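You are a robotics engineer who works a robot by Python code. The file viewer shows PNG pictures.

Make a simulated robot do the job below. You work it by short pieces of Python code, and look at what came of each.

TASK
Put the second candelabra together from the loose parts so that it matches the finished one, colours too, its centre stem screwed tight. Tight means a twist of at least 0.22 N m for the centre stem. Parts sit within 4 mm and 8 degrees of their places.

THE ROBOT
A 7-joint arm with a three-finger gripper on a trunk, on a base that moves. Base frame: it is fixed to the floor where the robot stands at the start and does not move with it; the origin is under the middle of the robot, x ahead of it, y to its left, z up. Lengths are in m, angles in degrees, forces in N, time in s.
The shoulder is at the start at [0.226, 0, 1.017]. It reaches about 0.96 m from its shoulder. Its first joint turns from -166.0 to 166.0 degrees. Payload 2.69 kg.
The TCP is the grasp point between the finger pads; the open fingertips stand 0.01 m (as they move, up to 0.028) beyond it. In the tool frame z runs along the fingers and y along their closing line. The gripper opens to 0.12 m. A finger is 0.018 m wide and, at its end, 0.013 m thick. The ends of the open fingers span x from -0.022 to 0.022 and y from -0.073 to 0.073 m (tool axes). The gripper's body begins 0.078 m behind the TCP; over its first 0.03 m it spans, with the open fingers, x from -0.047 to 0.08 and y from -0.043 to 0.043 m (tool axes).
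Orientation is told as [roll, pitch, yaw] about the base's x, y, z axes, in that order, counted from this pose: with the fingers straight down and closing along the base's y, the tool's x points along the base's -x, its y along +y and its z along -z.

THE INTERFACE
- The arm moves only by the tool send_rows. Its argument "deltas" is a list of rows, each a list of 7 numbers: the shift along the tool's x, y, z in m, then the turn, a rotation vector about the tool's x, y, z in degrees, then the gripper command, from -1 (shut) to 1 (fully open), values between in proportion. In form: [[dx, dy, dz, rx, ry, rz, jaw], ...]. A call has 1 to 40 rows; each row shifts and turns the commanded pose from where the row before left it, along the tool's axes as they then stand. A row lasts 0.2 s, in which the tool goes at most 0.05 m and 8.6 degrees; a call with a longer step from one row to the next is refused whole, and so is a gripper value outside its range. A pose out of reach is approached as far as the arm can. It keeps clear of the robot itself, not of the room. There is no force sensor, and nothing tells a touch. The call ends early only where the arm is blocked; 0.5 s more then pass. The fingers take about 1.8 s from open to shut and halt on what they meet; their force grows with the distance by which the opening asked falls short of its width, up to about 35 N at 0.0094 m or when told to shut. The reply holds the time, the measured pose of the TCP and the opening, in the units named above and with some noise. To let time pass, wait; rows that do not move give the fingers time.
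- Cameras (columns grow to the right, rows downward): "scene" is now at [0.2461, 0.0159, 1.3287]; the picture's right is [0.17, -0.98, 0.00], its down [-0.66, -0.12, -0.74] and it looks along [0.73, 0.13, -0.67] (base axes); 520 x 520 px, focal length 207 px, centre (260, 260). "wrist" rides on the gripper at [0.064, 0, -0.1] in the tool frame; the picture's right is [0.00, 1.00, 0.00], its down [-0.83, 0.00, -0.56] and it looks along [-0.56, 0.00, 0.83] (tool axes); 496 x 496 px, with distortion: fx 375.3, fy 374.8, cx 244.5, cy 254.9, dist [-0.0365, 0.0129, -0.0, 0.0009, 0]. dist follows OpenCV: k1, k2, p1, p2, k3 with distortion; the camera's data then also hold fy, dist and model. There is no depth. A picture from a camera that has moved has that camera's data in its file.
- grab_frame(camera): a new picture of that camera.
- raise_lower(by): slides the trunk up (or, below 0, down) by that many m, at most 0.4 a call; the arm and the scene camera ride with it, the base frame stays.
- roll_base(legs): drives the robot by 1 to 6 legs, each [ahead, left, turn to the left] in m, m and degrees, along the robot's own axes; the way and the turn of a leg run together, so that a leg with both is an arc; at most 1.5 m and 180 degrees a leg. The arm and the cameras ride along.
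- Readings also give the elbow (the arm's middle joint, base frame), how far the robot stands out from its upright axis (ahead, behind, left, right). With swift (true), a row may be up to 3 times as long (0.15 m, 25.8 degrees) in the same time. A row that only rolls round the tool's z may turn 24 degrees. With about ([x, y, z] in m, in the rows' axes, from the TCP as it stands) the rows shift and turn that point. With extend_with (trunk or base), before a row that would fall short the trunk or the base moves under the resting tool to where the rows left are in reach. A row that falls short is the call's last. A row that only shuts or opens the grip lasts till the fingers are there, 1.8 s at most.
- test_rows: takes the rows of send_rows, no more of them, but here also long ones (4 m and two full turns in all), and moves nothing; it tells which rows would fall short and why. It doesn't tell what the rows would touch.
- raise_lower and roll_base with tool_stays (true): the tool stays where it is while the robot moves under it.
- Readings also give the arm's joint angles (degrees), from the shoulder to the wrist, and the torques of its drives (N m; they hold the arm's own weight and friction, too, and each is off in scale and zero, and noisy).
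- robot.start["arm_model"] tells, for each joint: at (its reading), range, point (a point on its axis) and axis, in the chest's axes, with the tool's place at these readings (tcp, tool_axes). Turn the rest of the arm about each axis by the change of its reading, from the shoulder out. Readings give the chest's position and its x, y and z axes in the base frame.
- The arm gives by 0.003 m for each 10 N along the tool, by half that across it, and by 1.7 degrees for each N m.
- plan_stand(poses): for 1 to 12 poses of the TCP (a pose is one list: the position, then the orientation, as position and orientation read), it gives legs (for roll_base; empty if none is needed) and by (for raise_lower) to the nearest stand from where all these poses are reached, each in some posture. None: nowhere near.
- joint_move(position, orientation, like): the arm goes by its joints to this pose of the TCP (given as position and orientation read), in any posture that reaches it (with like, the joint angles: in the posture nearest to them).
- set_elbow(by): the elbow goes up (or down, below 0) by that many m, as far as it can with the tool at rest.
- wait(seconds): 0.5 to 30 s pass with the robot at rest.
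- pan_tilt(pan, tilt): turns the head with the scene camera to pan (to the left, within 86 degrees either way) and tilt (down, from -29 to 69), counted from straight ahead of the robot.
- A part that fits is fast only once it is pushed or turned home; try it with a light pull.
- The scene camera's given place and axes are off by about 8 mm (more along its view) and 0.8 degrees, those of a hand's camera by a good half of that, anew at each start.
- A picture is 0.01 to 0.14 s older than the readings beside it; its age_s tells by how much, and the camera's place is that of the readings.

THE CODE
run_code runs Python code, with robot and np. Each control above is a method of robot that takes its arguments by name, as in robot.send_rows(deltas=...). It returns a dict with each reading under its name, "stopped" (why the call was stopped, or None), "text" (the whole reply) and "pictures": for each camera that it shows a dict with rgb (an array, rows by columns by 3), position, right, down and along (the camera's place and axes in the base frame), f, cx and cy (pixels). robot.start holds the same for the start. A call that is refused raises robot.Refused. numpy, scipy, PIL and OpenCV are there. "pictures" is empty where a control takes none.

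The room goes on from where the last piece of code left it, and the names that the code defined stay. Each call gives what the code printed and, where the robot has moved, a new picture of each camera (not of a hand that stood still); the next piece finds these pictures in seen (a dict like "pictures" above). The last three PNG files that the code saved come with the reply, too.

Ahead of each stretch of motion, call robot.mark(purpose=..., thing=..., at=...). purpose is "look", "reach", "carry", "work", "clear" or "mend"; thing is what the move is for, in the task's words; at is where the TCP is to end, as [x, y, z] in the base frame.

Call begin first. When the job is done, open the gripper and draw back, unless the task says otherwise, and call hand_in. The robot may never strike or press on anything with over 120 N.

Request:
begin()

```text
The code runs in /workdir/runs/start0.
t: 0.0
position: [0.4476, 0.2244, 1.0336]
orientation: [-0.1, 0.1, 0.0]
width: 0.1202
joint angles: [-112.7, 107.5, 55.2, 123.4, -125.1, -106.8, -21.6]
joint torques: [0.35, 13.02, -7.1, -4.14, 0.08, -0.11, 0.05]
elbow: [0.1225, 0.3245, 1.1435]
trunk travel left (down, up): [-0.594, 0.019]
robot x, y, heading: [-0.0004, -0.0019, -0.2]
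stands out: [0.495, 0.306, 0.397, 0.306]
chest position: [0.1254, -0.0006, 1.019]
chest axes: [[1.0, 0.0, 0.0], [0.0, 1.0, 0.0], [0.0, 0.0, 1.0]]
head pan, tilt: [10.0, 41.9]
at 0 s; pictures: scene, wrist
```

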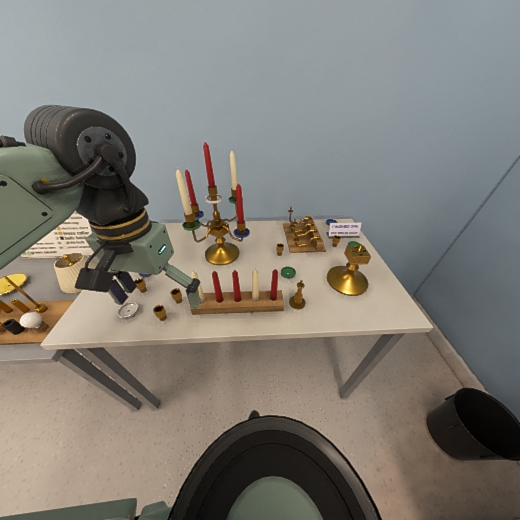

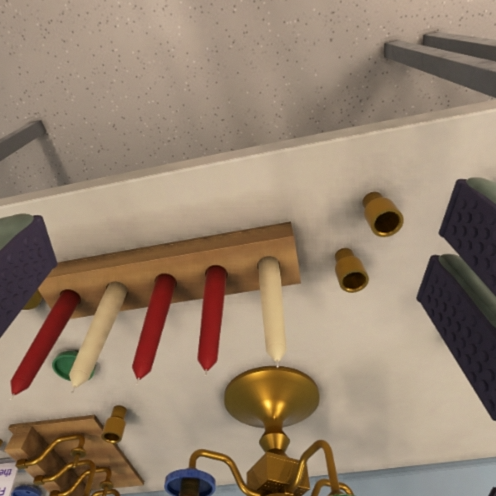

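```python
import numpy as np, cv2, json
from PIL import Image
s=robot.start
print({k:v for k,v in s.items() if k not in('pictures',)})
for k,p in s['pictures'].items():
    print(k,{a:b for a,b in p.items() if a!='rgb'})
def save(img,name,box=None,scale=3):
    if box: img=img[box[1]:box[3],box[0]:box[2]]
    im=cv2.resize(img,None,fx=scale,fy=scale,interpolation=cv2.INTER_CUBIC)
    Image.fromarray(im).save(name)
save(s['pictures']['scene']['rgb'],'a.png',(100,130,270,340),6)
save(s['pictures']['scene']['rgb'],'b.png',(250,180,410,330),7)
save(s['pictures']['wrist']['rgb'],'c.png',None,2)
```

```text
{'stopped': None, 'text': 't: 0.0\nposition: [0.4476, 0.2244, 1.0336]\norientation: [-0.1, 0.1, 0.0]\nwidth: 0.1202\njoint angles: [-112.7, 107.5, 55.2, 123.4, -125.1, -106.8, -21.6]\njoint torques: [0.35, 13.02, -7.1, -4.14, 0.08, -0.11, 0.05]\nelbow: [0.1225, 0.3245, 1.1435]\ntrunk travel left (down, up): [-0.594, 0.019]\nrobot x, y, heading: [-0.0004, -0.0019, -0.2]\nstands out: [0.495, 0.306, 0.397, 0.306]\nchest position: [0.1254, -0.0006, 1.019]\nchest axes: [[1.0, 0.0, 0.0], [0.0, 1.0, 0.0], [0.0, 0.0, 1.0]]\nhead pan, tilt: [10.0, 41.9]', 't': 0.0, 'position': [0.4476, 0.2244, 1.0336], 'orientation': [-0.1, 0.1, 0.0], 'width': 0.1202, 'joint angles': [-112.7, 107.5, 55.2, 123.4, -125.1, -106.8, -21.6], 'joint torques': [0.35, 13.02, -7.1, -4.14, 0.08, -0.11, 0.05], 'elbow': [0.1225, 0.3245, 1.1435], 'trunk travel left (down, up)': [-0.594, 0.019], 'robot x, y, heading': [-0.0004, -0.0019, -0.2], 'stands out': [0.495, 0.306, 0.397, 0.306], 'chest position': [0.1254, -0.0006, 1.019], 'chest axes': [[1.0, 0.0, 0.0], [0.0, 1.0, 0.0], [0.0, 0.0, 1.0]], 'head pan, tilt': [10.0, 41.9], 'arm_model': {'at': [-112.73, 107.5, 55.19, 123.43, -125.13, -106.79, -21.58], 'range':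 [[-164.0, 164.0], [-66.0, 124.0], [-147.0, 147.0], [2.0, 147.0], [-164.0, 164.0], [-115.0, 115.0], [-172.0, 172.0]], 'point': [[0.1, 0.0, 0.1], [0.1, 0.0, 0.0], [0.0602, 0.095, 0.0325], [-0.0036, 0.3223, 0.1274], [0.1041, 0.3107, 0.1801], [0.3221, 0.2246, 0.2508], [0.3221, 0.2246, 0.1808]], 'axis': [[0.0, 0.0, -1.0], [0.9224, 0.3863, 0.0], [-0.3684, 0.8797, 0.3006], [0.4312, 0.4482, -0.7831], [0.8903, -0.352, 0.2888], [-0.3677, -0.93, 0.0], [0.0, 0.0, -1.0]], 'slides': [False, False, False, False, False, False, False], 'tcp': [0.3221, 0.2246, 0.0154], 'tool_axes': [[-1.0, -0.0001, 0.0], [-0.0001, 1.0, 0.0], [0.0, 0.0, -1.0]]}}
scene {'position': array([0.2461, 0.0159, 1.3287]), 'right': array([ 0.1733, -0.9849,  0.    ]), 'down': array([-0.658 , -0.1158, -0.744 ]), 'along': array([ 0.7328,  0.1289, -0.6682]), 'f': 206.8, 'cx': 260.0, 'cy': 260.0, 'age_s': 0.045}
wrist {'position': array([0.384 , 0.2235, 1.1315]), 'right': array([-4.e-03,  1.e+00,  5.e-04]), 'down': array([0.8318, 0.0031, 0.5549]), 'along': array([ 0.5549,  0.0026, -0.8319]), 'f': 375.3, 'cx': 244.5, 'cy': 254.9, 'fy': 374.8, 'dist': array([-0.0365,  0.0129, -0.    ,  0.0009,  0.    ]), 'model': 'radial', 'age_s': 0.029}
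at 0 s; pictures: a.png, b.png, c.png
```

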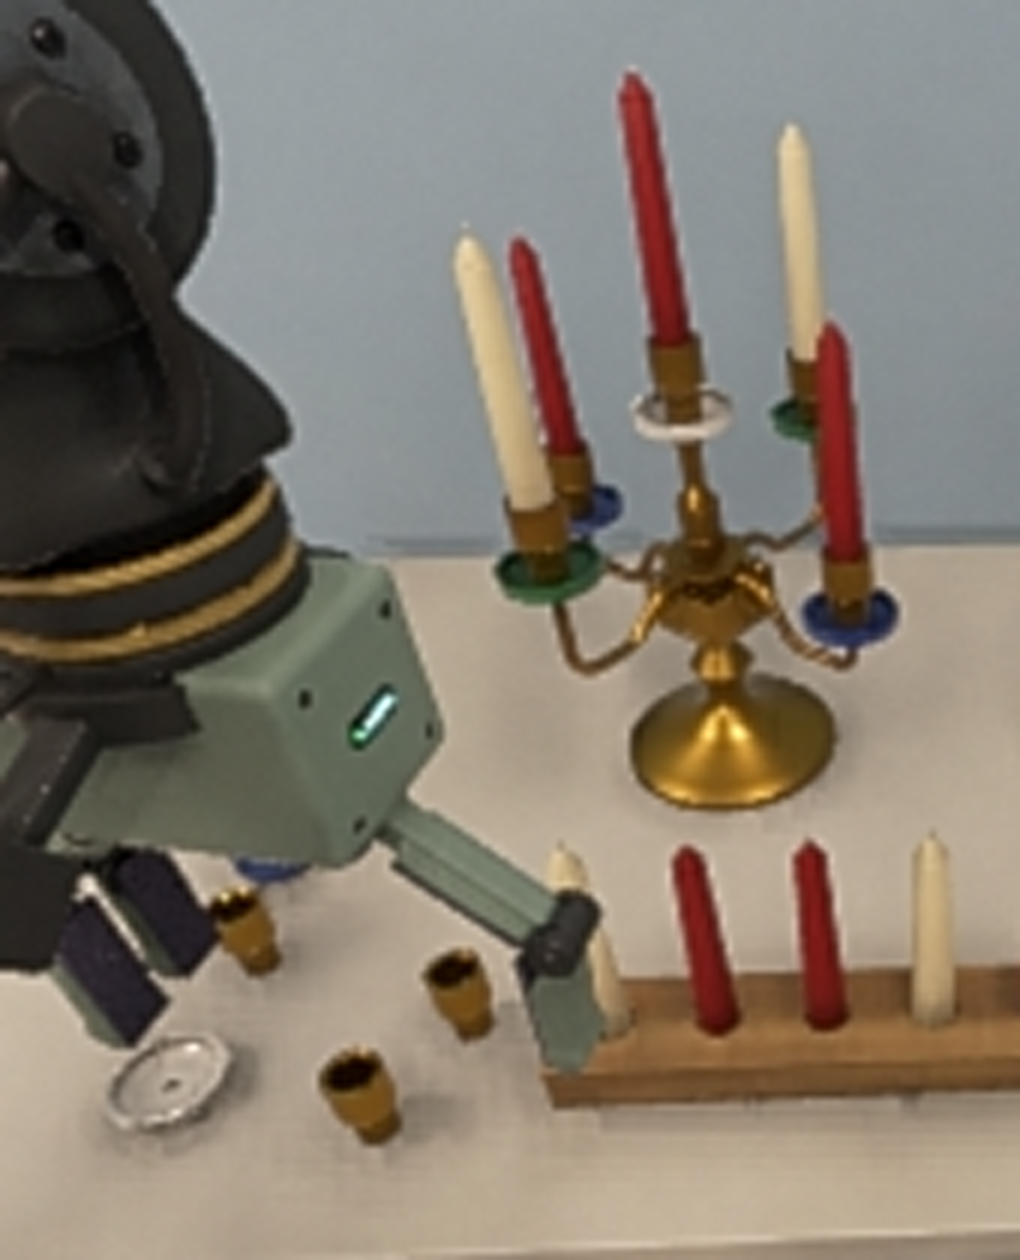

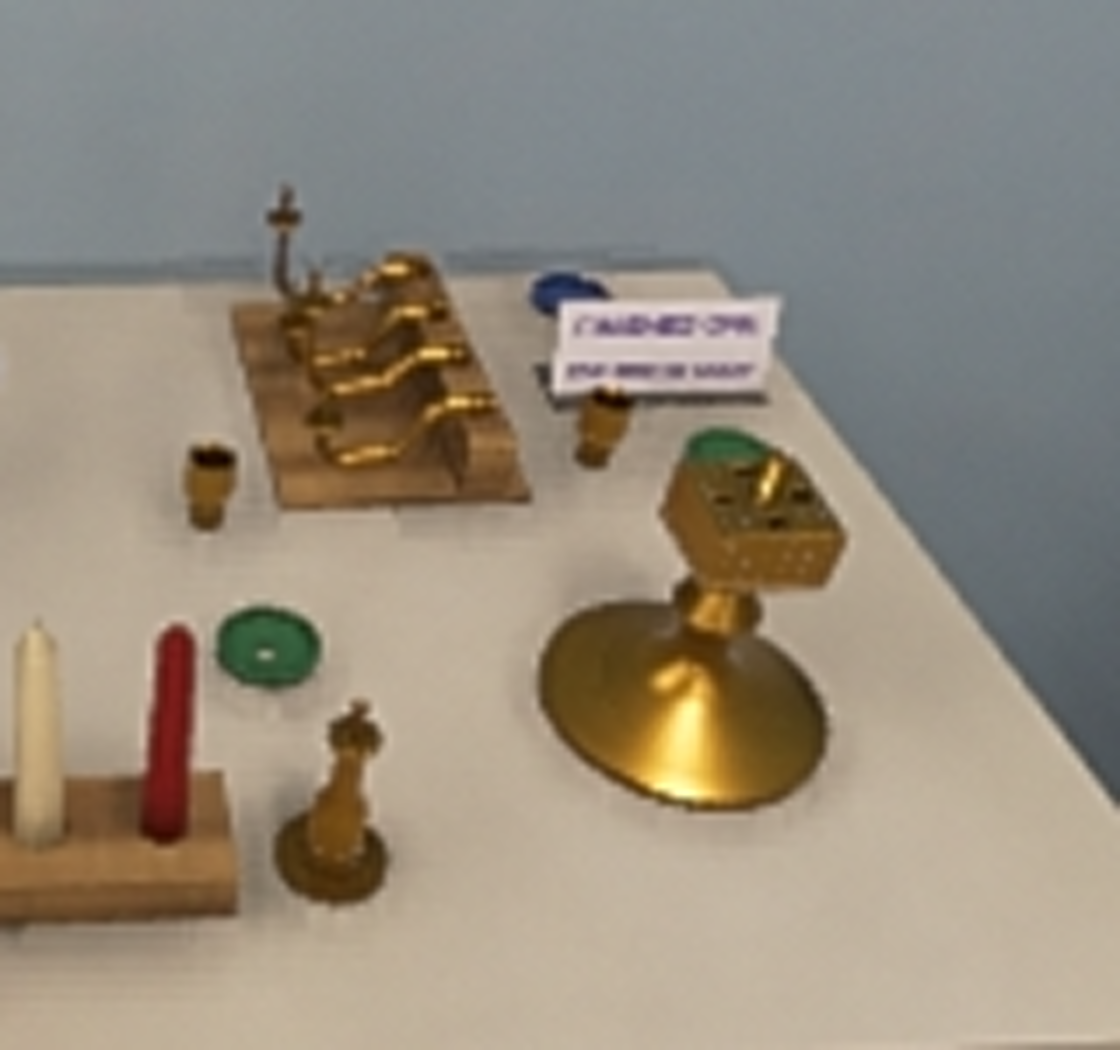

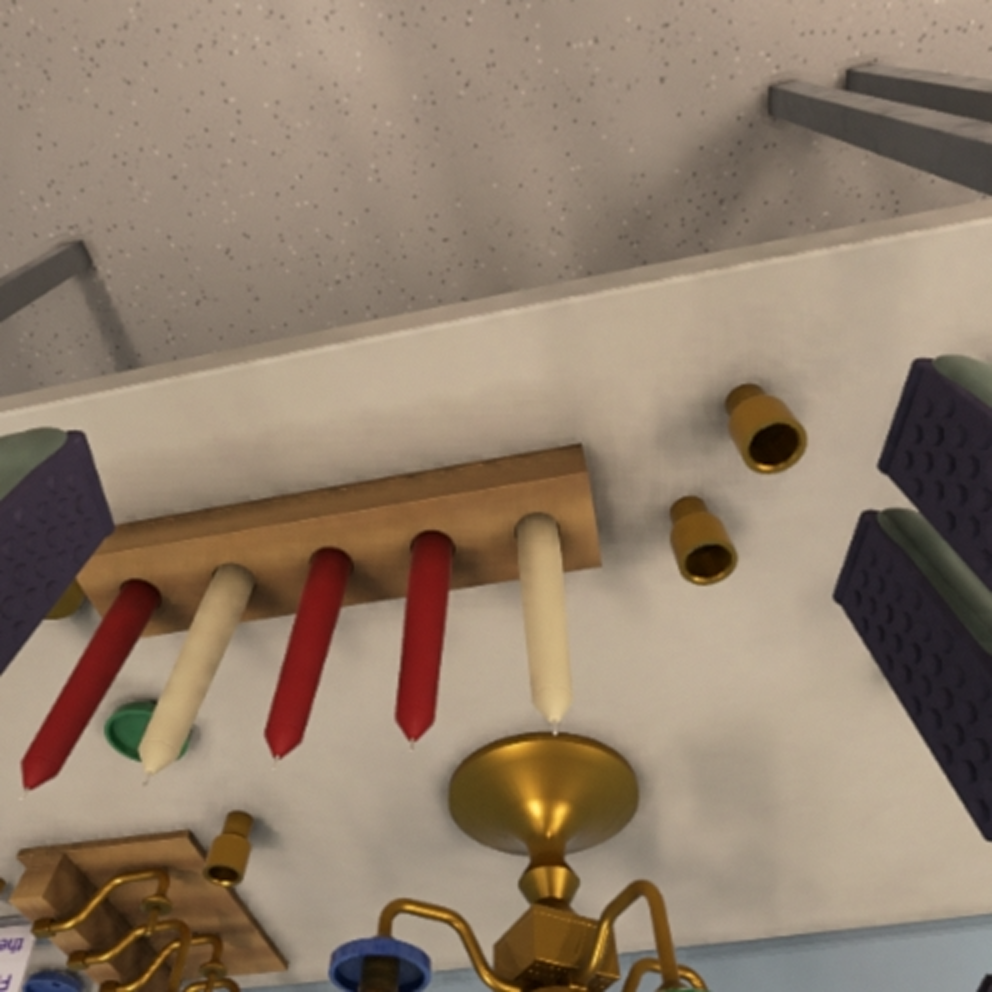

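```python
from scipy.spatial.transform import Rotation as Rot
from scipy.optimize import least_squares
def Kd(p):
    K=np.array([[p['f'],0,p['cx']],[0,p.get('fy',p['f']),p['cy']],[0,0,1.]])
    return K,np.array(p.get('dist',np.zeros(5)),float)
def Rc(p):
    R=np.array([p['right'],p['down'],p['along']],float).T
    U,_,V=np.linalg.svd(R); return U@V
def ray(p,u,v):
    K,d=Kd(p)
    x=cv2.undistortPoints(np.array([[[u,v]]],float),K,d)[0,0]
    r=Rc(p)@np.array([x[0],x[1],1.]); return np.array(p['position'],float),r/np.linalg.norm(r)
def proj(p,P):
    K,d=Kd(p); P=np.atleast_2d(np.array(P,float))
    Q=(P-np.array(p['position']))@Rc(p)
    uv,_=cv2.projectPoints(Q,np.zeros(3),np.zeros(3),K,d); return uv[:,0,:]
def onz(p,u,v,z):
    o,r=ray(p,u,v); return o+r*(z-o[2])/r[2]
def tri(obs):
    A=np.zeros((3,3));b=np.zeros(3)
    for p,u,v in obs:
        o,r=ray(p,u,v);M=np.eye(3)-np.outer(r,r);A+=M;b+=M@o
    P=np.linalg.solve(A,b)
    return P,[np.round(proj(p,P)[0]-[u,v],1) for p,u,v in obs]
np.set_printoptions(precision=4,suppress=True,linewidth=160)
S0=s['pictures']['scene'];W0=s['pictures']['wrist']
def zb(x,y,x0,y0,sc): return (x0+(x+.5)/sc-.5,y0+(y+.5)/sc-.5)
prs={'cupA top':(zb(352,1072,100,130,6),zb(775,445,0,0,2)),
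'cupB top':(zb(453,970,100,130,6),zb(708,563,0,0,2)),
'red2 tip':(zb(686,848,100,130,6),zb(413,742,0,0,2)),
'red3 tip':(zb(808,843,100,130,6),zb(278,757,0,0,2)),
'green':(zb(268,645,250,180,7),zb(148,733,0,0,2)),
'rackcorner':(zb(280,503,250,180,7),zb(190,831,0,0,2)),
'cupC top':(zb(212,458,250,180,7),zb(225,876,0,0,2)),
'blue model':(zb(850,612,100,130,6),zb(380,968,0,0,2)),
'blockcorner':(zb(553,1105,100,130,6),zb(581,445,0,0,2)),
}
for k,(a,b) in prs.items(): print(k,*tri([(S0,*a),(W0,*b)]))
```

```text
cupA top [0.5236 0.3394 0.8655] [array([ 0.9, -1.8]), array([ 1.2, -6.2])]
cupB top [0.5765 0.317  0.8763] [array([ 0.1, -1.3]), array([-0.7, -4.4])]
red2 tip [0.5951 0.197  0.9575] [array([-0.2, -0.9]), array([-0.9, -3.3])]
red3 tip [0.6085 0.1472 0.9548] [array([-0.1, -0.6]), array([-0.4, -2. ])]
green [0.7633 0.0086 0.8181] [array([-0. , -0.1]), array([-0. , -0.3])]
rackcorner [0.8754 0.0098 0.8159] [array([0.1, 0.4]), array([0.2, 1. ])]
cupC top [0.861  0.0491 0.8557] [array([-0. , -0.2]), array([-0.1, -0.5])]
blue model [0.7823 0.1708 0.9512] [array([0.2, 0.5]), array([0.6, 1.6])]
blockcorner [0.5507 0.268  0.8176] [array([ 0.6, -1.6]), array([ 0.5, -4.8])]
at 0 s; pictures: none, as the robot has not moved
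```

```python
ZT=0.812
for k,(u,v,z) in {'tblFL':(42,344,ZT),'tblFR':(432,327,ZT),'tblBR':(352,218,ZT),'base2':(347.5,280.5,ZT+.005),'hub2':(359,250.5,ZT+.125),'base1':(222,253,ZT+.005),
 'stem':(297,302,ZT+.003),'green1':(288,272,ZT+.008),'green2':(353.5,244,ZT+.008),'blue1':(331,221.5,ZT+.008),'blue2':(145,273,ZT+.008),'silver':(128,310.5,ZT+.008),
 'cupA':(162.5,318.5,ZT),'cupB':(178.5,301.5,ZT),'cupC':(279,254,ZT),'cupD':(334.5,245.5,ZT),'cupE':(143,291,ZT),'cardL':(329,237,ZT),'cardR':(359,236.5,ZT),
 'rackFL':(290,251.5,ZT),'rackFR':(325.5,251,ZT),'rackBL':(283,224,ZT+.005)}.items():
    print(k,onz(S0,u,v,z))
ims=[robot.grab_frame(camera='scene')['pictures']['scene']['rgb'].astype(float) for i in range(6)]
av=np.mean(ims,0).astype(np.uint8)
save(av,'a.png',(0,190,180,370),6)
save(av,'b.png',(270,195,380,265),10)
r=robot.grab_frame(camera='wrist'); print(r['text'])
```

```text
tblFL [0.3967 0.6123 0.812 ]
tblFR [ 0.6233 -0.3977  0.812 ]
tblBR [ 1.189  -0.2696  0.812 ]
base2 [ 0.7571 -0.1905  0.817 ]
hub2 [ 0.7688 -0.1925  0.937 ]
base1 [0.8216 0.2656 0.817 ]
stem [ 0.6412 -0.0285  0.815 ]
green1 [0.7596 0.0079 0.82  ]
green2 [ 0.9643 -0.2402  0.82  ]
blue1 [ 1.1247 -0.1643  0.82  ]
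blue2 [0.6695 0.4921 0.82  ]
silver [0.5223 0.4524 0.82  ]
cupA [0.5195 0.3455 0.812 ]
cupB [0.5826 0.328  0.812 ]
cupC [0.8597 0.0493 0.812 ]
cupD [ 0.9518 -0.1668  0.812 ]
cupE [0.6014 0.4591 0.812 ]
cardL [ 1.0085 -0.149   0.812 ]
cardR [ 1.0345 -0.2757  0.812 ]
rackFL [0.8822 0.0084 0.812 ]
rackFR [ 0.9095 -0.1288  0.812 ]
rackBL [1.0694 0.0535 0.817 ]
taken
at 0 s; pictures: a.png, b.png
```

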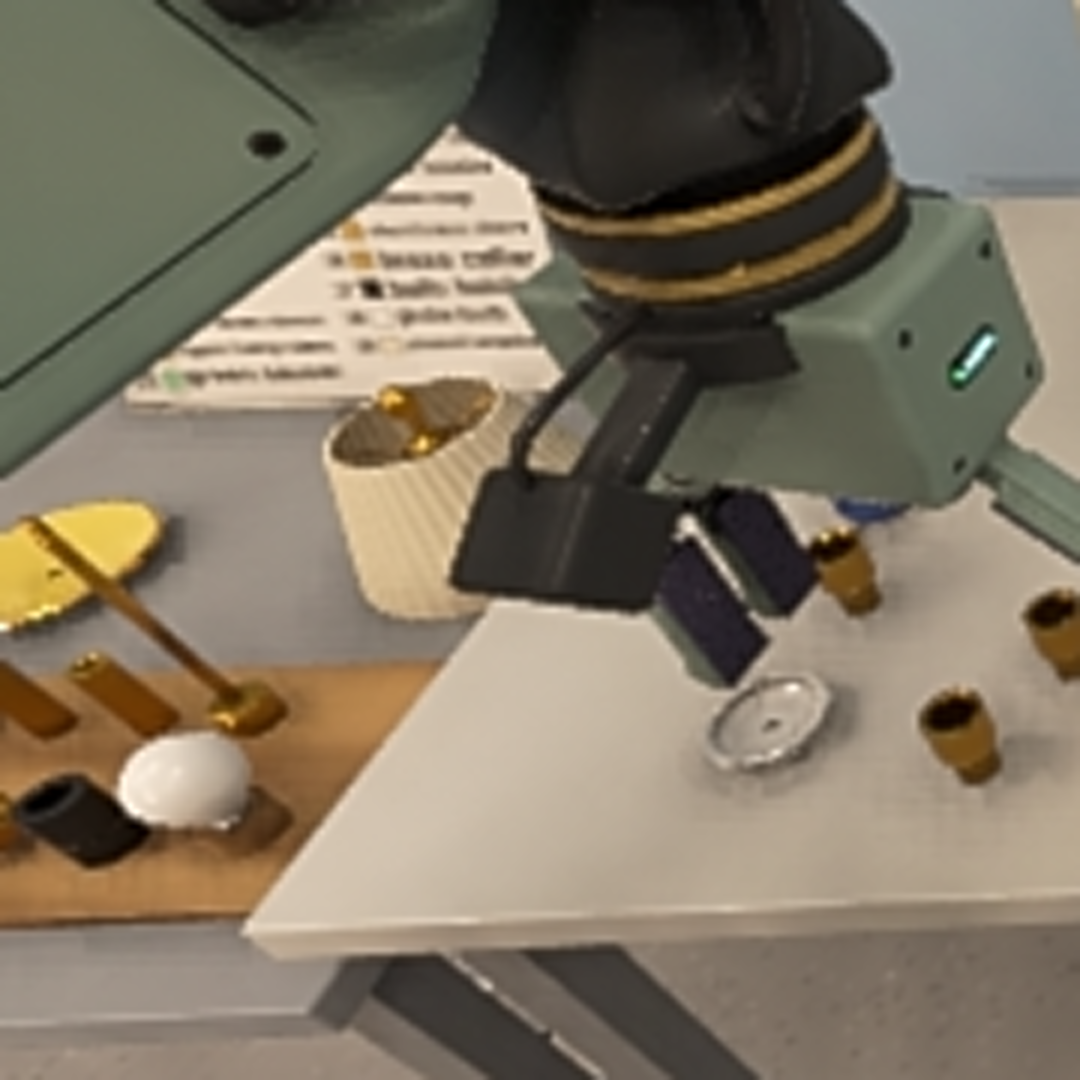

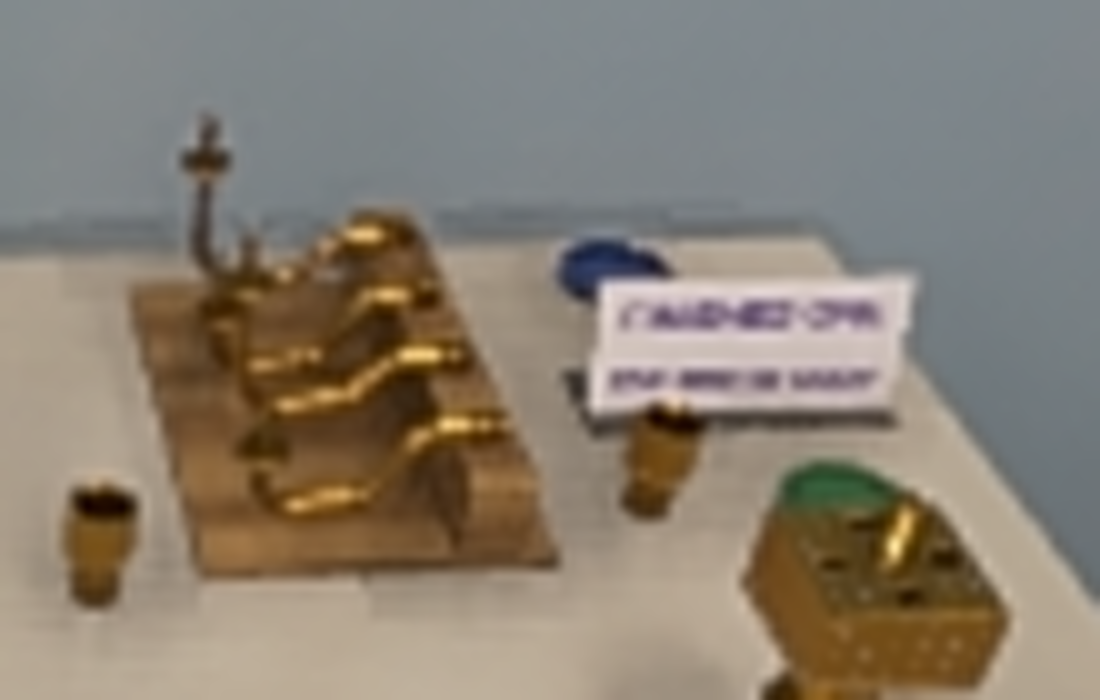

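```python
poses=[[1.125,-0.164,0.825,0,0,12],[1.125,-0.164,0.92,0,0,12],[0.641,-0.0285,0.86,0,0,12],[0.522,0.452,0.825,0,0,12],[0.67,0.492,0.825,0,0,12],
[0.757,-0.19,1.25,0,0,12],[0.68,-0.14,1.0,0,0,12],[0.63,0.04,0.93,0,0,12],[1.05,-0.08,0.87,0,0,12],[0.52,0.345,0.84,0,0,12]]
print(robot.plan_stand(poses=poses))
print(robot.plan_stand(poses=poses[2:]))
print([m for m in dir(robot) if not m.startswith('_')])
```

```text
{'stopped': None, 'text': 'legs: None\nby: None', 'legs': None, 'by': None, 'pictures': {}}
{'stopped': None, 'text': 'legs: None\nby: None', 'legs': None, 'by': None, 'pictures': {}}
['Refused', 'start']
at 0 s; pictures: scene, wrist
```

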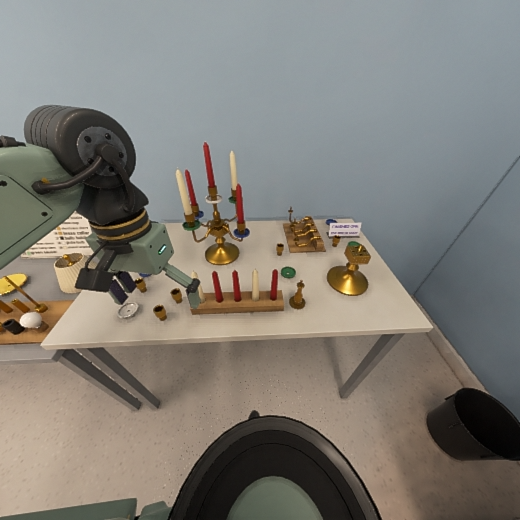

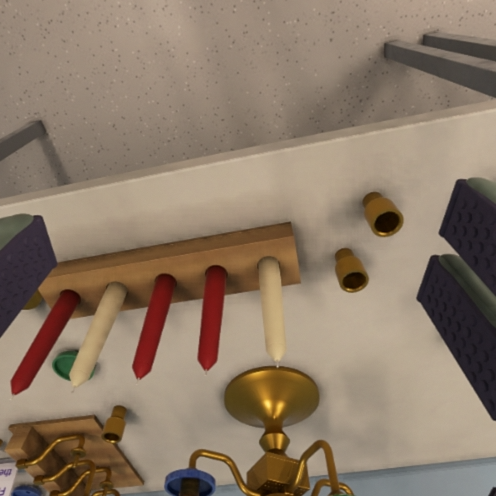

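```python
for p in poses:
    r=robot.plan_stand(poses=[p]); print(p,r['legs'],r['by'])
AM=s['arm_model']; q0=np.array(AM['at']); PT=np.array(AM['point']); AX=np.array(AM['axis']); AX/=np.linalg.norm(AX,axis=1)[:,None]
RNG=np.array(AM['range'])
def fk(q):
    R=np.eye(3);t=np.zeros(3);pts=[]
    for i in range(7):
        pts.append(R@PT[i]+t)
        Ri=Rot.from_rotvec(AX[i]*np.radians(q[i]-q0[i])).as_matrix()
        t=R@(PT[i]-Ri@PT[i])+t; R=R@Ri
    return R@np.array(AM['tcp'])+t,R@np.array(AM['tool_axes']).T,pts
R0=np.diag([-1.,1,-1])
def ori2R(o): return Rot.from_euler('xyz',o,degrees=True).as_matrix()@R0
def R2ori(R): return Rot.from_matrix(R@R0.T).as_euler('xyz',degrees=True)
p,R,pts=fk([0,0,0,0,0,0,0]);print(p,R,np.array(pts))
p,R,pts=fk([0,90,0,0,0,0,0]);print(p,np.array(pts))
p,R,pts=fk([0,90,0,90,0,0,0]);print(p,np.array(pts))
```

```text
[1.125, -0.164, 0.825, 0, 0, 12] [[0.375, 0.0, 0.0]] 0.0
[1.125, -0.164, 0.92, 0, 0, 12] [[0.375, 0.0, 0.0]] 0.0
[0.641, -0.0285, 0.86, 0, 0, 12] [] 0.0
[0.522, 0.452, 0.825, 0, 0, 12] [] 0.0
[0.67, 0.492, 0.825, 0, 0, 12] [[0.075, 0.075, 0.0]] 0.0
[0.757, -0.19, 1.25, 0, 0, 12] None None
[0.68, -0.14, 1.0, 0, 0, 12] [] 0.0
[0.63, 0.04, 0.93, 0, 0, 12] [] 0.0
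[1.05, -0.08, 0.87, 0, 0, 12] [[0.3, 0.0, 0.0]] 0.0
[0.52, 0.345, 0.84, 0, 0, 12] [] 0.0
[ 0.0999  0.0001 -0.9554] [[-1.      0.0003 -0.0001]
 [ 0.0003  1.      0.    ]
 [ 0.0001  0.     -1.    ]] [[ 0.1     0.      0.1   ]
 [ 0.1     0.      0.    ]
 [ 0.1     0.     -0.108 ]
 [ 0.1352 -0.     -0.36  ]
 [ 0.1    -0.     -0.4752]
 [ 0.0999  0.0001 -0.72  ]
 [ 0.0999  0.0001 -0.79  ]]
[ 1.0554 -0.     -0.0001] [[ 0.1     0.      0.1   ]
 [ 0.1     0.      0.    ]
 [ 0.208   0.      0.    ]
 [ 0.46   -0.0001  0.0352]
 [ 0.5752 -0.0001 -0.    ]
 [ 0.82    0.     -0.0001]
 [ 0.89    0.     -0.0001]]
[0.4953 0.     0.6306] [[ 0.1     0.      0.1   ]
 [ 0.1     0.      0.    ]
 [ 0.208   0.      0.    ]
 [ 0.46   -0.0001  0.0352]
 [ 0.4953 -0.      0.1504]
 [ 0.4953  0.      0.3952]
 [ 0.4953  0.      0.4652]]
at 0 s; pictures: scene, wrist
```

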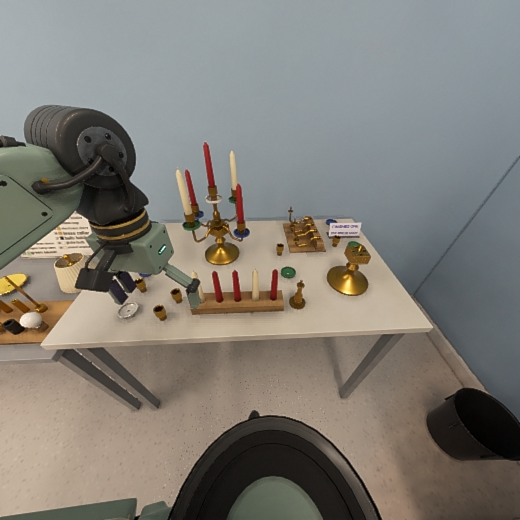

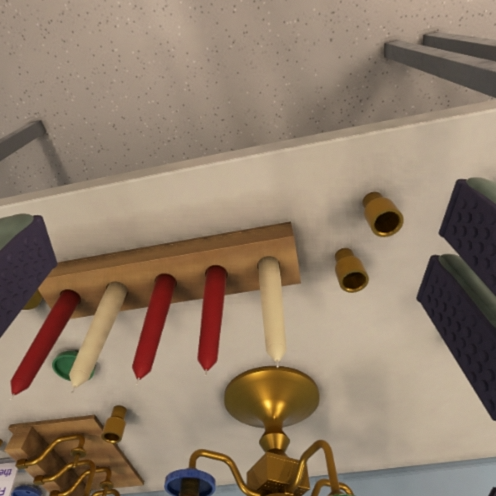

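```python
def row_between(p,R,p2,R2,jaw):
    return list(R.T@(np.array(p2)-p))+list(Rot.from_matrix(R.T@R2).as_rotvec(degrees=True))+[jaw]
p=np.array(s['position']);R=ori2R(s['orientation'])
for t in [[0.85,-0.1,0.825],[0.90,-0.1,0.825],[0.93,-0.1,0.825],[0.45,0,0.86],[0.48,0,0.86],[0.55,-0.16,1.12],[0.55,-0.16,1.16],[0.55,-0.16,1.2],[0.65,-0.16,1.16]]:
    r=robot.test_rows(deltas=[row_between(p,R,t,ori2R([0,0,0]),1)]); print(t,r['text'])
def onaxis(p,u,v,xy):
    o,r=ray(p,u,v); t=(np.array(xy)-o[:2])@r[:2]/(r[:2]@r[:2]); return o+t*r
for k,(x,y) in {'tip':(630,72),'cuptop':(672,342),'pan':(683,415),'flange':(703,555),'hubbot':(715,640)}.items():
    print(k,onaxis(S0,*zb(x,y,100,130,6),(0.8216,0.2656)))
```

```text
[0.85, -0.1, 0.825] every row is in reach
[0.9, -0.1, 0.825] every row is in reach
[0.93, -0.1, 0.825] every row is in reach
[0.45, 0, 0.86] would fall short: row 1 (row 1: joint 4 at its end (1 is at the shoulder); short by 0.097 m and 0.0 degrees; the last pose is in reach with the trunk moved by -0.1 m; with extend_with the robot looks for a place from which the rows are in reach)
[0.48, 0, 0.86] would fall short: row 1 (row 1: joint 4 at its end (1 is at the shoulder); short by 0.048 m and 0.0 degrees; the last pose is in reach with the trunk moved by -0.05 m; with extend_with the robot looks for a place from which the rows are in reach)
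[0.55, -0.16, 1.12] every row is in reach
[0.55, -0.16, 1.16] every row is in reach
[0.55, -0.16, 1.2] would fall short: row 1 (row 1: joint 2, 6 at its end (1 is at the shoulder); short by 0.048 m and 0.0 degrees; no clear posture reaches the last pose from here; it does with the tool turned by [-15.0, 0.0, 0.0] degrees about the base axes; with extend_with the robot looks for a place from which the rows are in reach)
[0.65, -0.16, 1.16] every row is in reach
tip [0.822  0.2646 1.1975]
cuptop [0.8218 0.265  1.0774]
pan [0.8217 0.2653 1.0386]
flange [0.8212 0.2665 0.9545]
hubbot [0.8208 0.2674 0.8959]
at 0 s; pictures: scene, wrist
```

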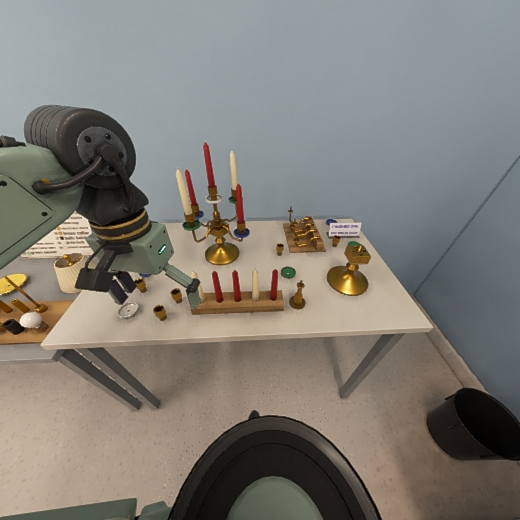

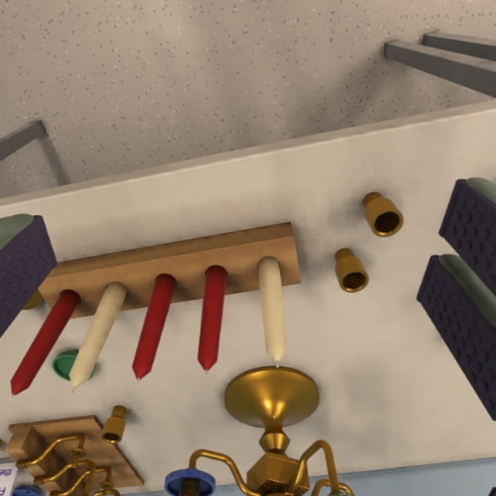

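```python
rs=[robot.grab_frame(camera='wrist') for i in range(12)]
print(rs[0].keys())
ps=[r['pictures']['wrist'] for r in rs]
print(np.array([p['position'] for p in ps]))
print(np.array([p['along'] for p in ps]).std(0),np.array([p['right'] for p in ps]).std(0))
print(np.array([p['along'] for p in ps]).mean(0),np.array([p['right'] for p in ps]).mean(0))
print(np.std([p['rgb'].astype(float) for p in ps],0).mean())
r=robot.test_rows(deltas=[row_between(p,R,[0.4746,-0.168,1.07],ori2R([0,0,0]),1)]); print(r)
print(onz(S0,470,425,0.0),onz(S0,345,395,0.0),onz(S0,158,405,0.0),onz(S0,440,345,0.0))
```

```text
dict_keys(['stopped', 'text', 'taken', 'pictures'])
[[0.384  0.2235 1.1315]
 [0.384  0.2235 1.1315]
 [0.384  0.2235 1.1315]
 [0.384  0.2235 1.1315]
 [0.384  0.2235 1.1315]
 [0.384  0.2235 1.1315]
 [0.384  0.2235 1.1315]
 [0.384  0.2235 1.1315]
 [0.384  0.2235 1.1315]
 [0.384  0.2235 1.1315]
 [0.384  0.2235 1.1315]
 [0.384  0.2235 1.1315]]
[0. 0. 0.] [0. 0. 0.]
[ 0.5549  0.0026 -0.8319] [-0.004   1.      0.0005]
6.576244607158711
{'stopped': None, 'text': 'every row is in reach', 'every row is in reach': '', 'pictures': {}}
[ 0.6502 -0.9988  0.    ] [ 0.6773 -0.3888  0.    ] [0.4537 0.6116 0.    ] [ 1.0826 -1.0426  0.    ]
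at 0 s; pictures: scene, wrist
```

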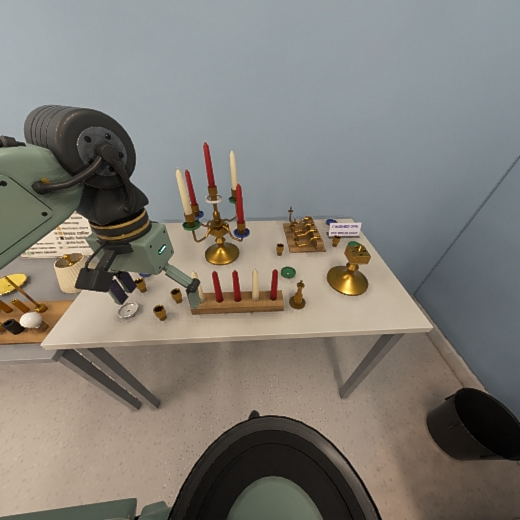

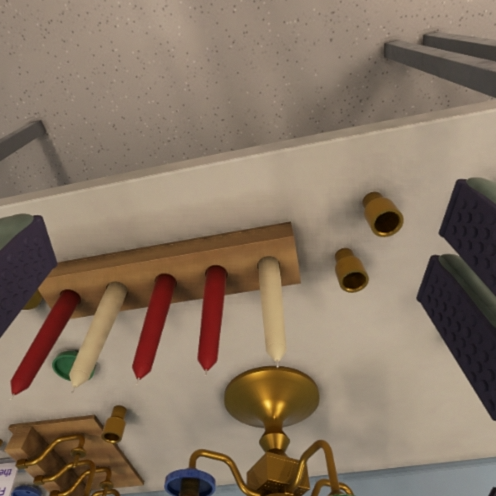

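```python
from scipy.spatial.transform import Slerp
class St: pass
st=St(); st.p=np.array([0.4475,0.2244,1.0340]); st.R=ori2R([0,0,0]); st.jaw=1.0; st.last=s
LOG=[]
def Y(yaw,pitch=0,roll=0): return ori2R([roll,pitch,yaw])
def w2j(w): return float(np.clip(w/0.06-1,-1,1))
def plan(wps,jaw=None,v=0.045,w=8.0,blend=0.03,vend=None,jawspan=(0,1)):
    """wps: list of (pos,R) or (pos,R,vmax for the leg that ends there)"""
    P=[st.p.copy()];Rs=[st.R.copy()];V=[]
    for wp in wps:
        P.append(np.array(wp[0],float));Rs.append(Rs[-1] if wp[1] is None else wp[1]);V.append(wp[2] if len(wp)>2 else v)
    pts=[];N=400
    n=len(P)-1
    L=[np.linalg.norm(P[i+1]-P[i]) for i in range(n)]
    def pos(i,t):
        p=P[i]+(P[i+1]-P[i])*t
        for c in (i,i+1):
            if 0<c<n and L[c-1]>1e-6 and L[c]>1e-6:
                b=min(blend,0.45*L[c-1],0.45*L[c]); d=(t*L[i] if c==i else (t-1)*L[i])
                if abs(d)<b:
                    u=(d+b)/(2*b);a=P[c]-(P[c]-P[c-1])/L[c-1]*b;e=P[c]+(P[c+1]-P[c])/L[c]*b
                    p=(1-u)**2*a+2*u*(1-u)*P[c]+u*u*e
        return p
    dense=[(P[0],Rs[0],V[0])]
    for i in range(n):
        rv=Rot.from_matrix(Rs[i].T@Rs[i+1]).as_rotvec()
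        for t in np.linspace(0,1,N+1)[1:]:
            dense.append((pos(i,t),Rs[i]@Rot.from_rotvec(rv*t).as_matrix(),V[i]))
    c=[0.]
    for a,b in zip(dense[:-1],dense[1:]):
        ang=np.degrees(np.arccos(np.clip((np.trace(a[1].T@b[1])-1)/2,-1,1)))
        c.append(c[-1]+max(np.linalg.norm(b[0]-a[0])/b[2],ang/w,1e-9))
    c=np.array(c);T=c[-1]
    if T<=1: ts=[T]
    else:
        m=int(np.ceil(T+1)); wt=np.ones(m); wt[0]=wt[-1]=0.5; ts=np.cumsum(wt)/wt.sum()*T
    rows=[];p,R=st.p,st.R;j1=st.jaw if jaw is None else jaw
    for k,t in enumerate(ts):
        i=min(np.searchsorted(c,t-1e-9),len(c)-1) if k<len(ts)-1 else len(c)-1
        f=(k+1)/len(ts)
        j=j1 if f>=jawspan[0] else st.jaw
        rows.append([float(x) for x in row_between(p,R,dense[i][0],dense[i][1],j)]);p,R=dense[i][0],dense[i][1]
    return rows
def show(r):
    print('t',r['t'],'pos',r['position'],'ori',r['orientation'],'w',r['width'],'stopped',r['stopped'])
    print('  err mm',np.round((np.array(r['position'])-st.p)*1000,1),'q',r['joint angles'],'elbow',r['elbow'],'chest',r['chest position'],'tq',r['joint torques'])
def send(rows,quiet=False,**kw):
    for k in range(0,len(rows),40):
        ch=rows[k:k+40]
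        r=robot.send_rows(deltas=ch,**kw)
        for d in ch:
            st.p=st.p+st.R@np.array(d[:3]);st.R=st.R@Rot.from_rotvec(d[3:6],degrees=True).as_matrix();st.jaw=d[6]
        st.last=r;LOG.append({a:b for a,b in r.items() if a!='pictures'})
        if r['stopped']: print('STOPPED',r['text']);break
    if not quiet: show(r)
    return r
def go(wps,jaw=None,test=True,quiet=False,**kw):
    rows=plan(wps,jaw,**kw)
    if test:
        t=robot.test_rows(deltas=rows[:40])
        if 'every row is in reach' not in t['text']: raise Exception(t['text'])
    return send(rows,quiet)
PIC={}
def snap(name,n=6,cam='wrist'):
    ps=[robot.grab_frame(camera=cam)['pictures'][cam] for i in range(n)]
    p=dict(ps[-1]);p['rgb']=np.clip(np.mean([q['rgb'].astype(float) for q in ps],0)+.5,0,255).astype(np.uint8)
    p['cmd_p']=st.p.copy();p['cmd_R']=st.R.copy();p['read']={a:b for a,b in st.last.items() if a!='pictures'}
    PIC[name]=p;return p
snap('w0');snap('s0',cam='scene')
robot.mark(purpose='reach',thing='first arm in the rack',at=[0.4746,-0.168,1.07])
r=go([([0.4746,-0.168,1.07],Y(0))])
print(r['text'],r['pictures'].keys())
p=snap('w1');snap('s1',cam='scene')
print({a:b for a,b in p.items() if a not in('rgb','read')})
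save(PIC['w1']['rgb'][::-1,::-1],'a.png',None,2)
save(PIC['s1']['rgb'],'b.png',(90,130,280,340),5)
```

```text
t 2.5 pos [0.4753, -0.1673, 1.0681] ori [0.2, 0.1, 0.0] w 0.1202 stopped None
  err mm [ 0.7  0.7 -1.9] q [-40.2, 117.6, 53.2, 121.1, -133.5, -102.7, -95.2] elbow [0.4776, 0.1791, 1.2024] chest [0.1253, -0.0004, 1.019] tq [0.67, 11.74, -6.45, -5.02, -0.09, 0.01, -0.06]
t: 2.5
position: [0.4753, -0.1673, 1.0681]
orientation: [0.2, 0.1, 0.0]
width: 0.1202
joint angles: [-40.2, 117.6, 53.2, 121.1, -133.5, -102.7, -95.2]
joint torques: [0.67, 11.74, -6.45, -5.02, -0.09, 0.01, -0.06]
elbow: [0.4776, 0.1791, 1.2024]
joints allow a turn about the tool's z of: [270.0, -80.0]
trunk travel left (down, up): [-0.594, 0.019]
robot x, y, heading: [-0.0004, -0.0019, -0.2]
stands out: [0.556, 0.306, 0.306, 0.306]
chest position: [0.1253, -0.0004, 1.019]
chest axes: [[1.0, 0.0001, 0.0], [-0.0001, 1.0, -0.0002], [0.0, 0.0002, 1.0]]
head pan, tilt: [10.0, 41.9] dict_keys([])
{'position': array([ 0.4113, -0.167 ,  1.1679]), 'right': array([-0.0057,  1.    ,  0.0023]), 'down': array([0.8322, 0.0034, 0.5546]), 'along': array([ 0.5545,  0.0051, -0.8322]), 'f': 375.3, 'cx': 244.5, 'cy': 254.9, 'fy': 374.8, 'dist': array([-0.0365,  0.0129, -0.    ,  0.0009,  0.    ]), 'model': 'radial', 'age_s': 0.026, 'cmd_p': array([ 0.4746, -0.168 ,  1.07  ]), 'cmd_R': array([[-1.,  0.,  0.],
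       [ 0.,  1.,  0.],
       [ 0.,  0., -1.]])}
at 2 s; pictures: scene, wrist, a.png, b.png
```

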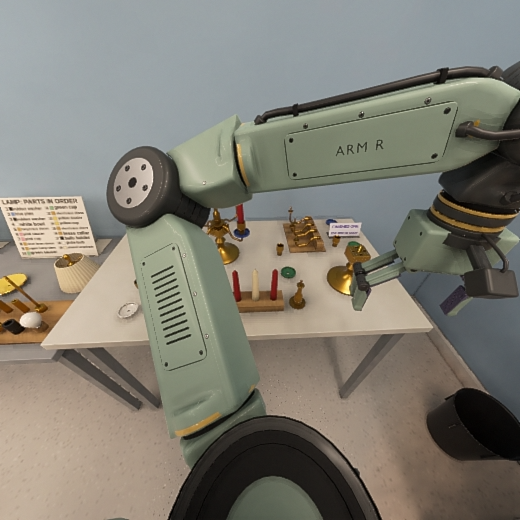

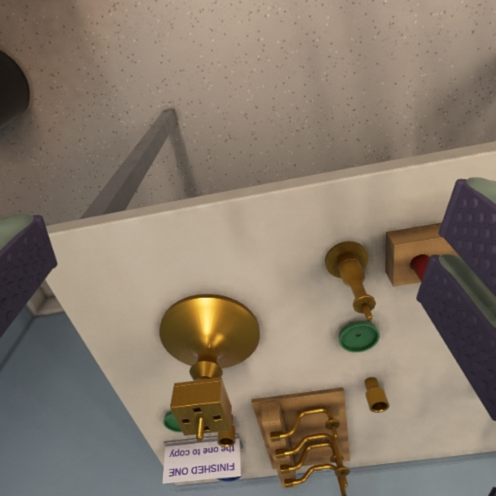

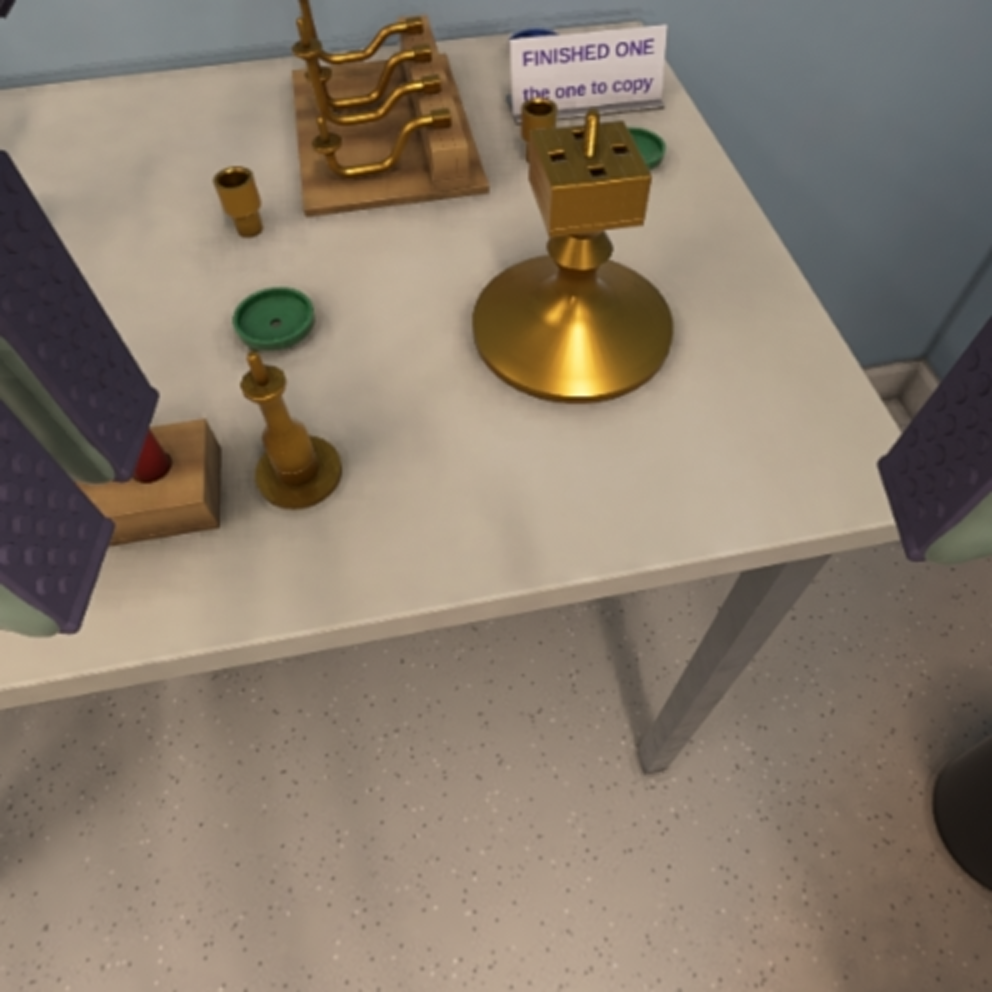

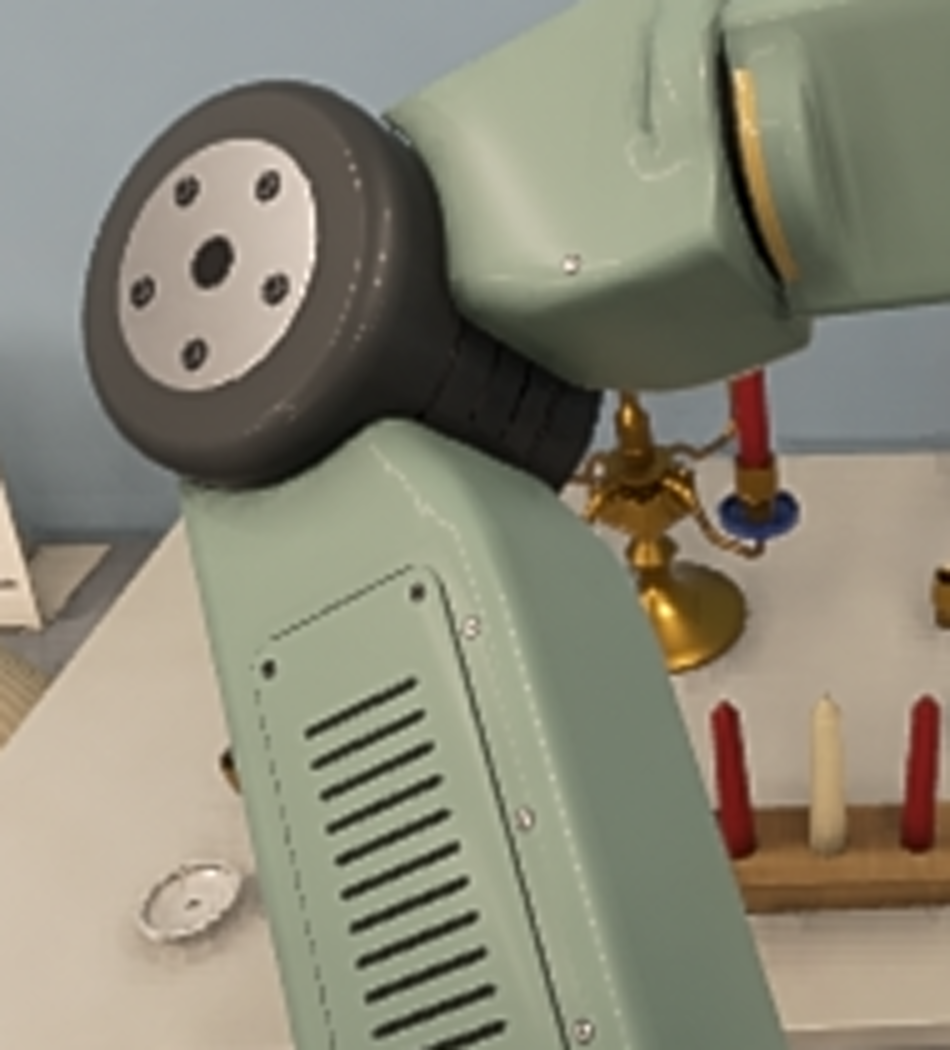

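```python
def view(p,box,name,scale=None,flip=False,marks=None,grid=True,gamma=1.0):
    img=p['rgb'];x0,y0,x1,y1=box
    if scale is None: scale=max(1,int(1000/max(x1-x0,y1-y0)))
    im=img[y0:y1,x0:x1]
    if gamma!=1: im=(255*(im/255.)**gamma).astype(np.uint8)
    im=np.ascontiguousarray(cv2.resize(im,None,fx=scale,fy=scale,interpolation=cv2.INTER_CUBIC))
    T=lambda u,v:(int(round(((u-x0+.5)*scale-.5)*16)),int(round(((v-y0+.5)*scale-.5)*16)))
    for m in (marks or []):
        pts,col=m[0],m[1];pts=np.atleast_2d(pts)
        if len(m)>2 and m[2]=='l':
            for a,b in zip(pts[:-1],pts[1:]): cv2.line(im,T(*a),T(*b),col,1,cv2.LINE_AA,4)
        else:
            for a in pts: cv2.circle(im,T(*a),32,col,-1,cv2.LINE_AA,4)
    if grid:
        stp=10 if (x1-x0)<=170 else 20
        for u in range((x0//stp+1)*stp,x1,stp):
            X=T(u,0)[0]//16;cv2.line(im,(X,0),(X,8),(0,255,255),1);cv2.putText(im,str(u),(X-14,20),0,0.4,(0,255,255),1)
        for v in range((y0//stp+1)*stp,y1,stp):
            Yy=T(0,v)[1]//16;cv2.line(im,(0,Yy),(8,Yy),(0,255,255),1);cv2.putText(im,str(v),(10,Yy+4),0,0.4,(0,255,255),1)
    Image.fromarray(im).save(name); print(name,'origin',x0,y0,'scale',scale)
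view(PIC['w1'],(150,280,270,450),'a.png',6)
view(PIC['w1'],(245,375,365,495),'b.png',8)
view(PIC['s0'],(165,135,265,275),'c.png',8)
```

```text
a.png origin 150 280 scale 6
b.png origin 245 375 scale 8
c.png origin 165 135 scale 8
at 2 s; pictures: a.png, b.png, c.png
```

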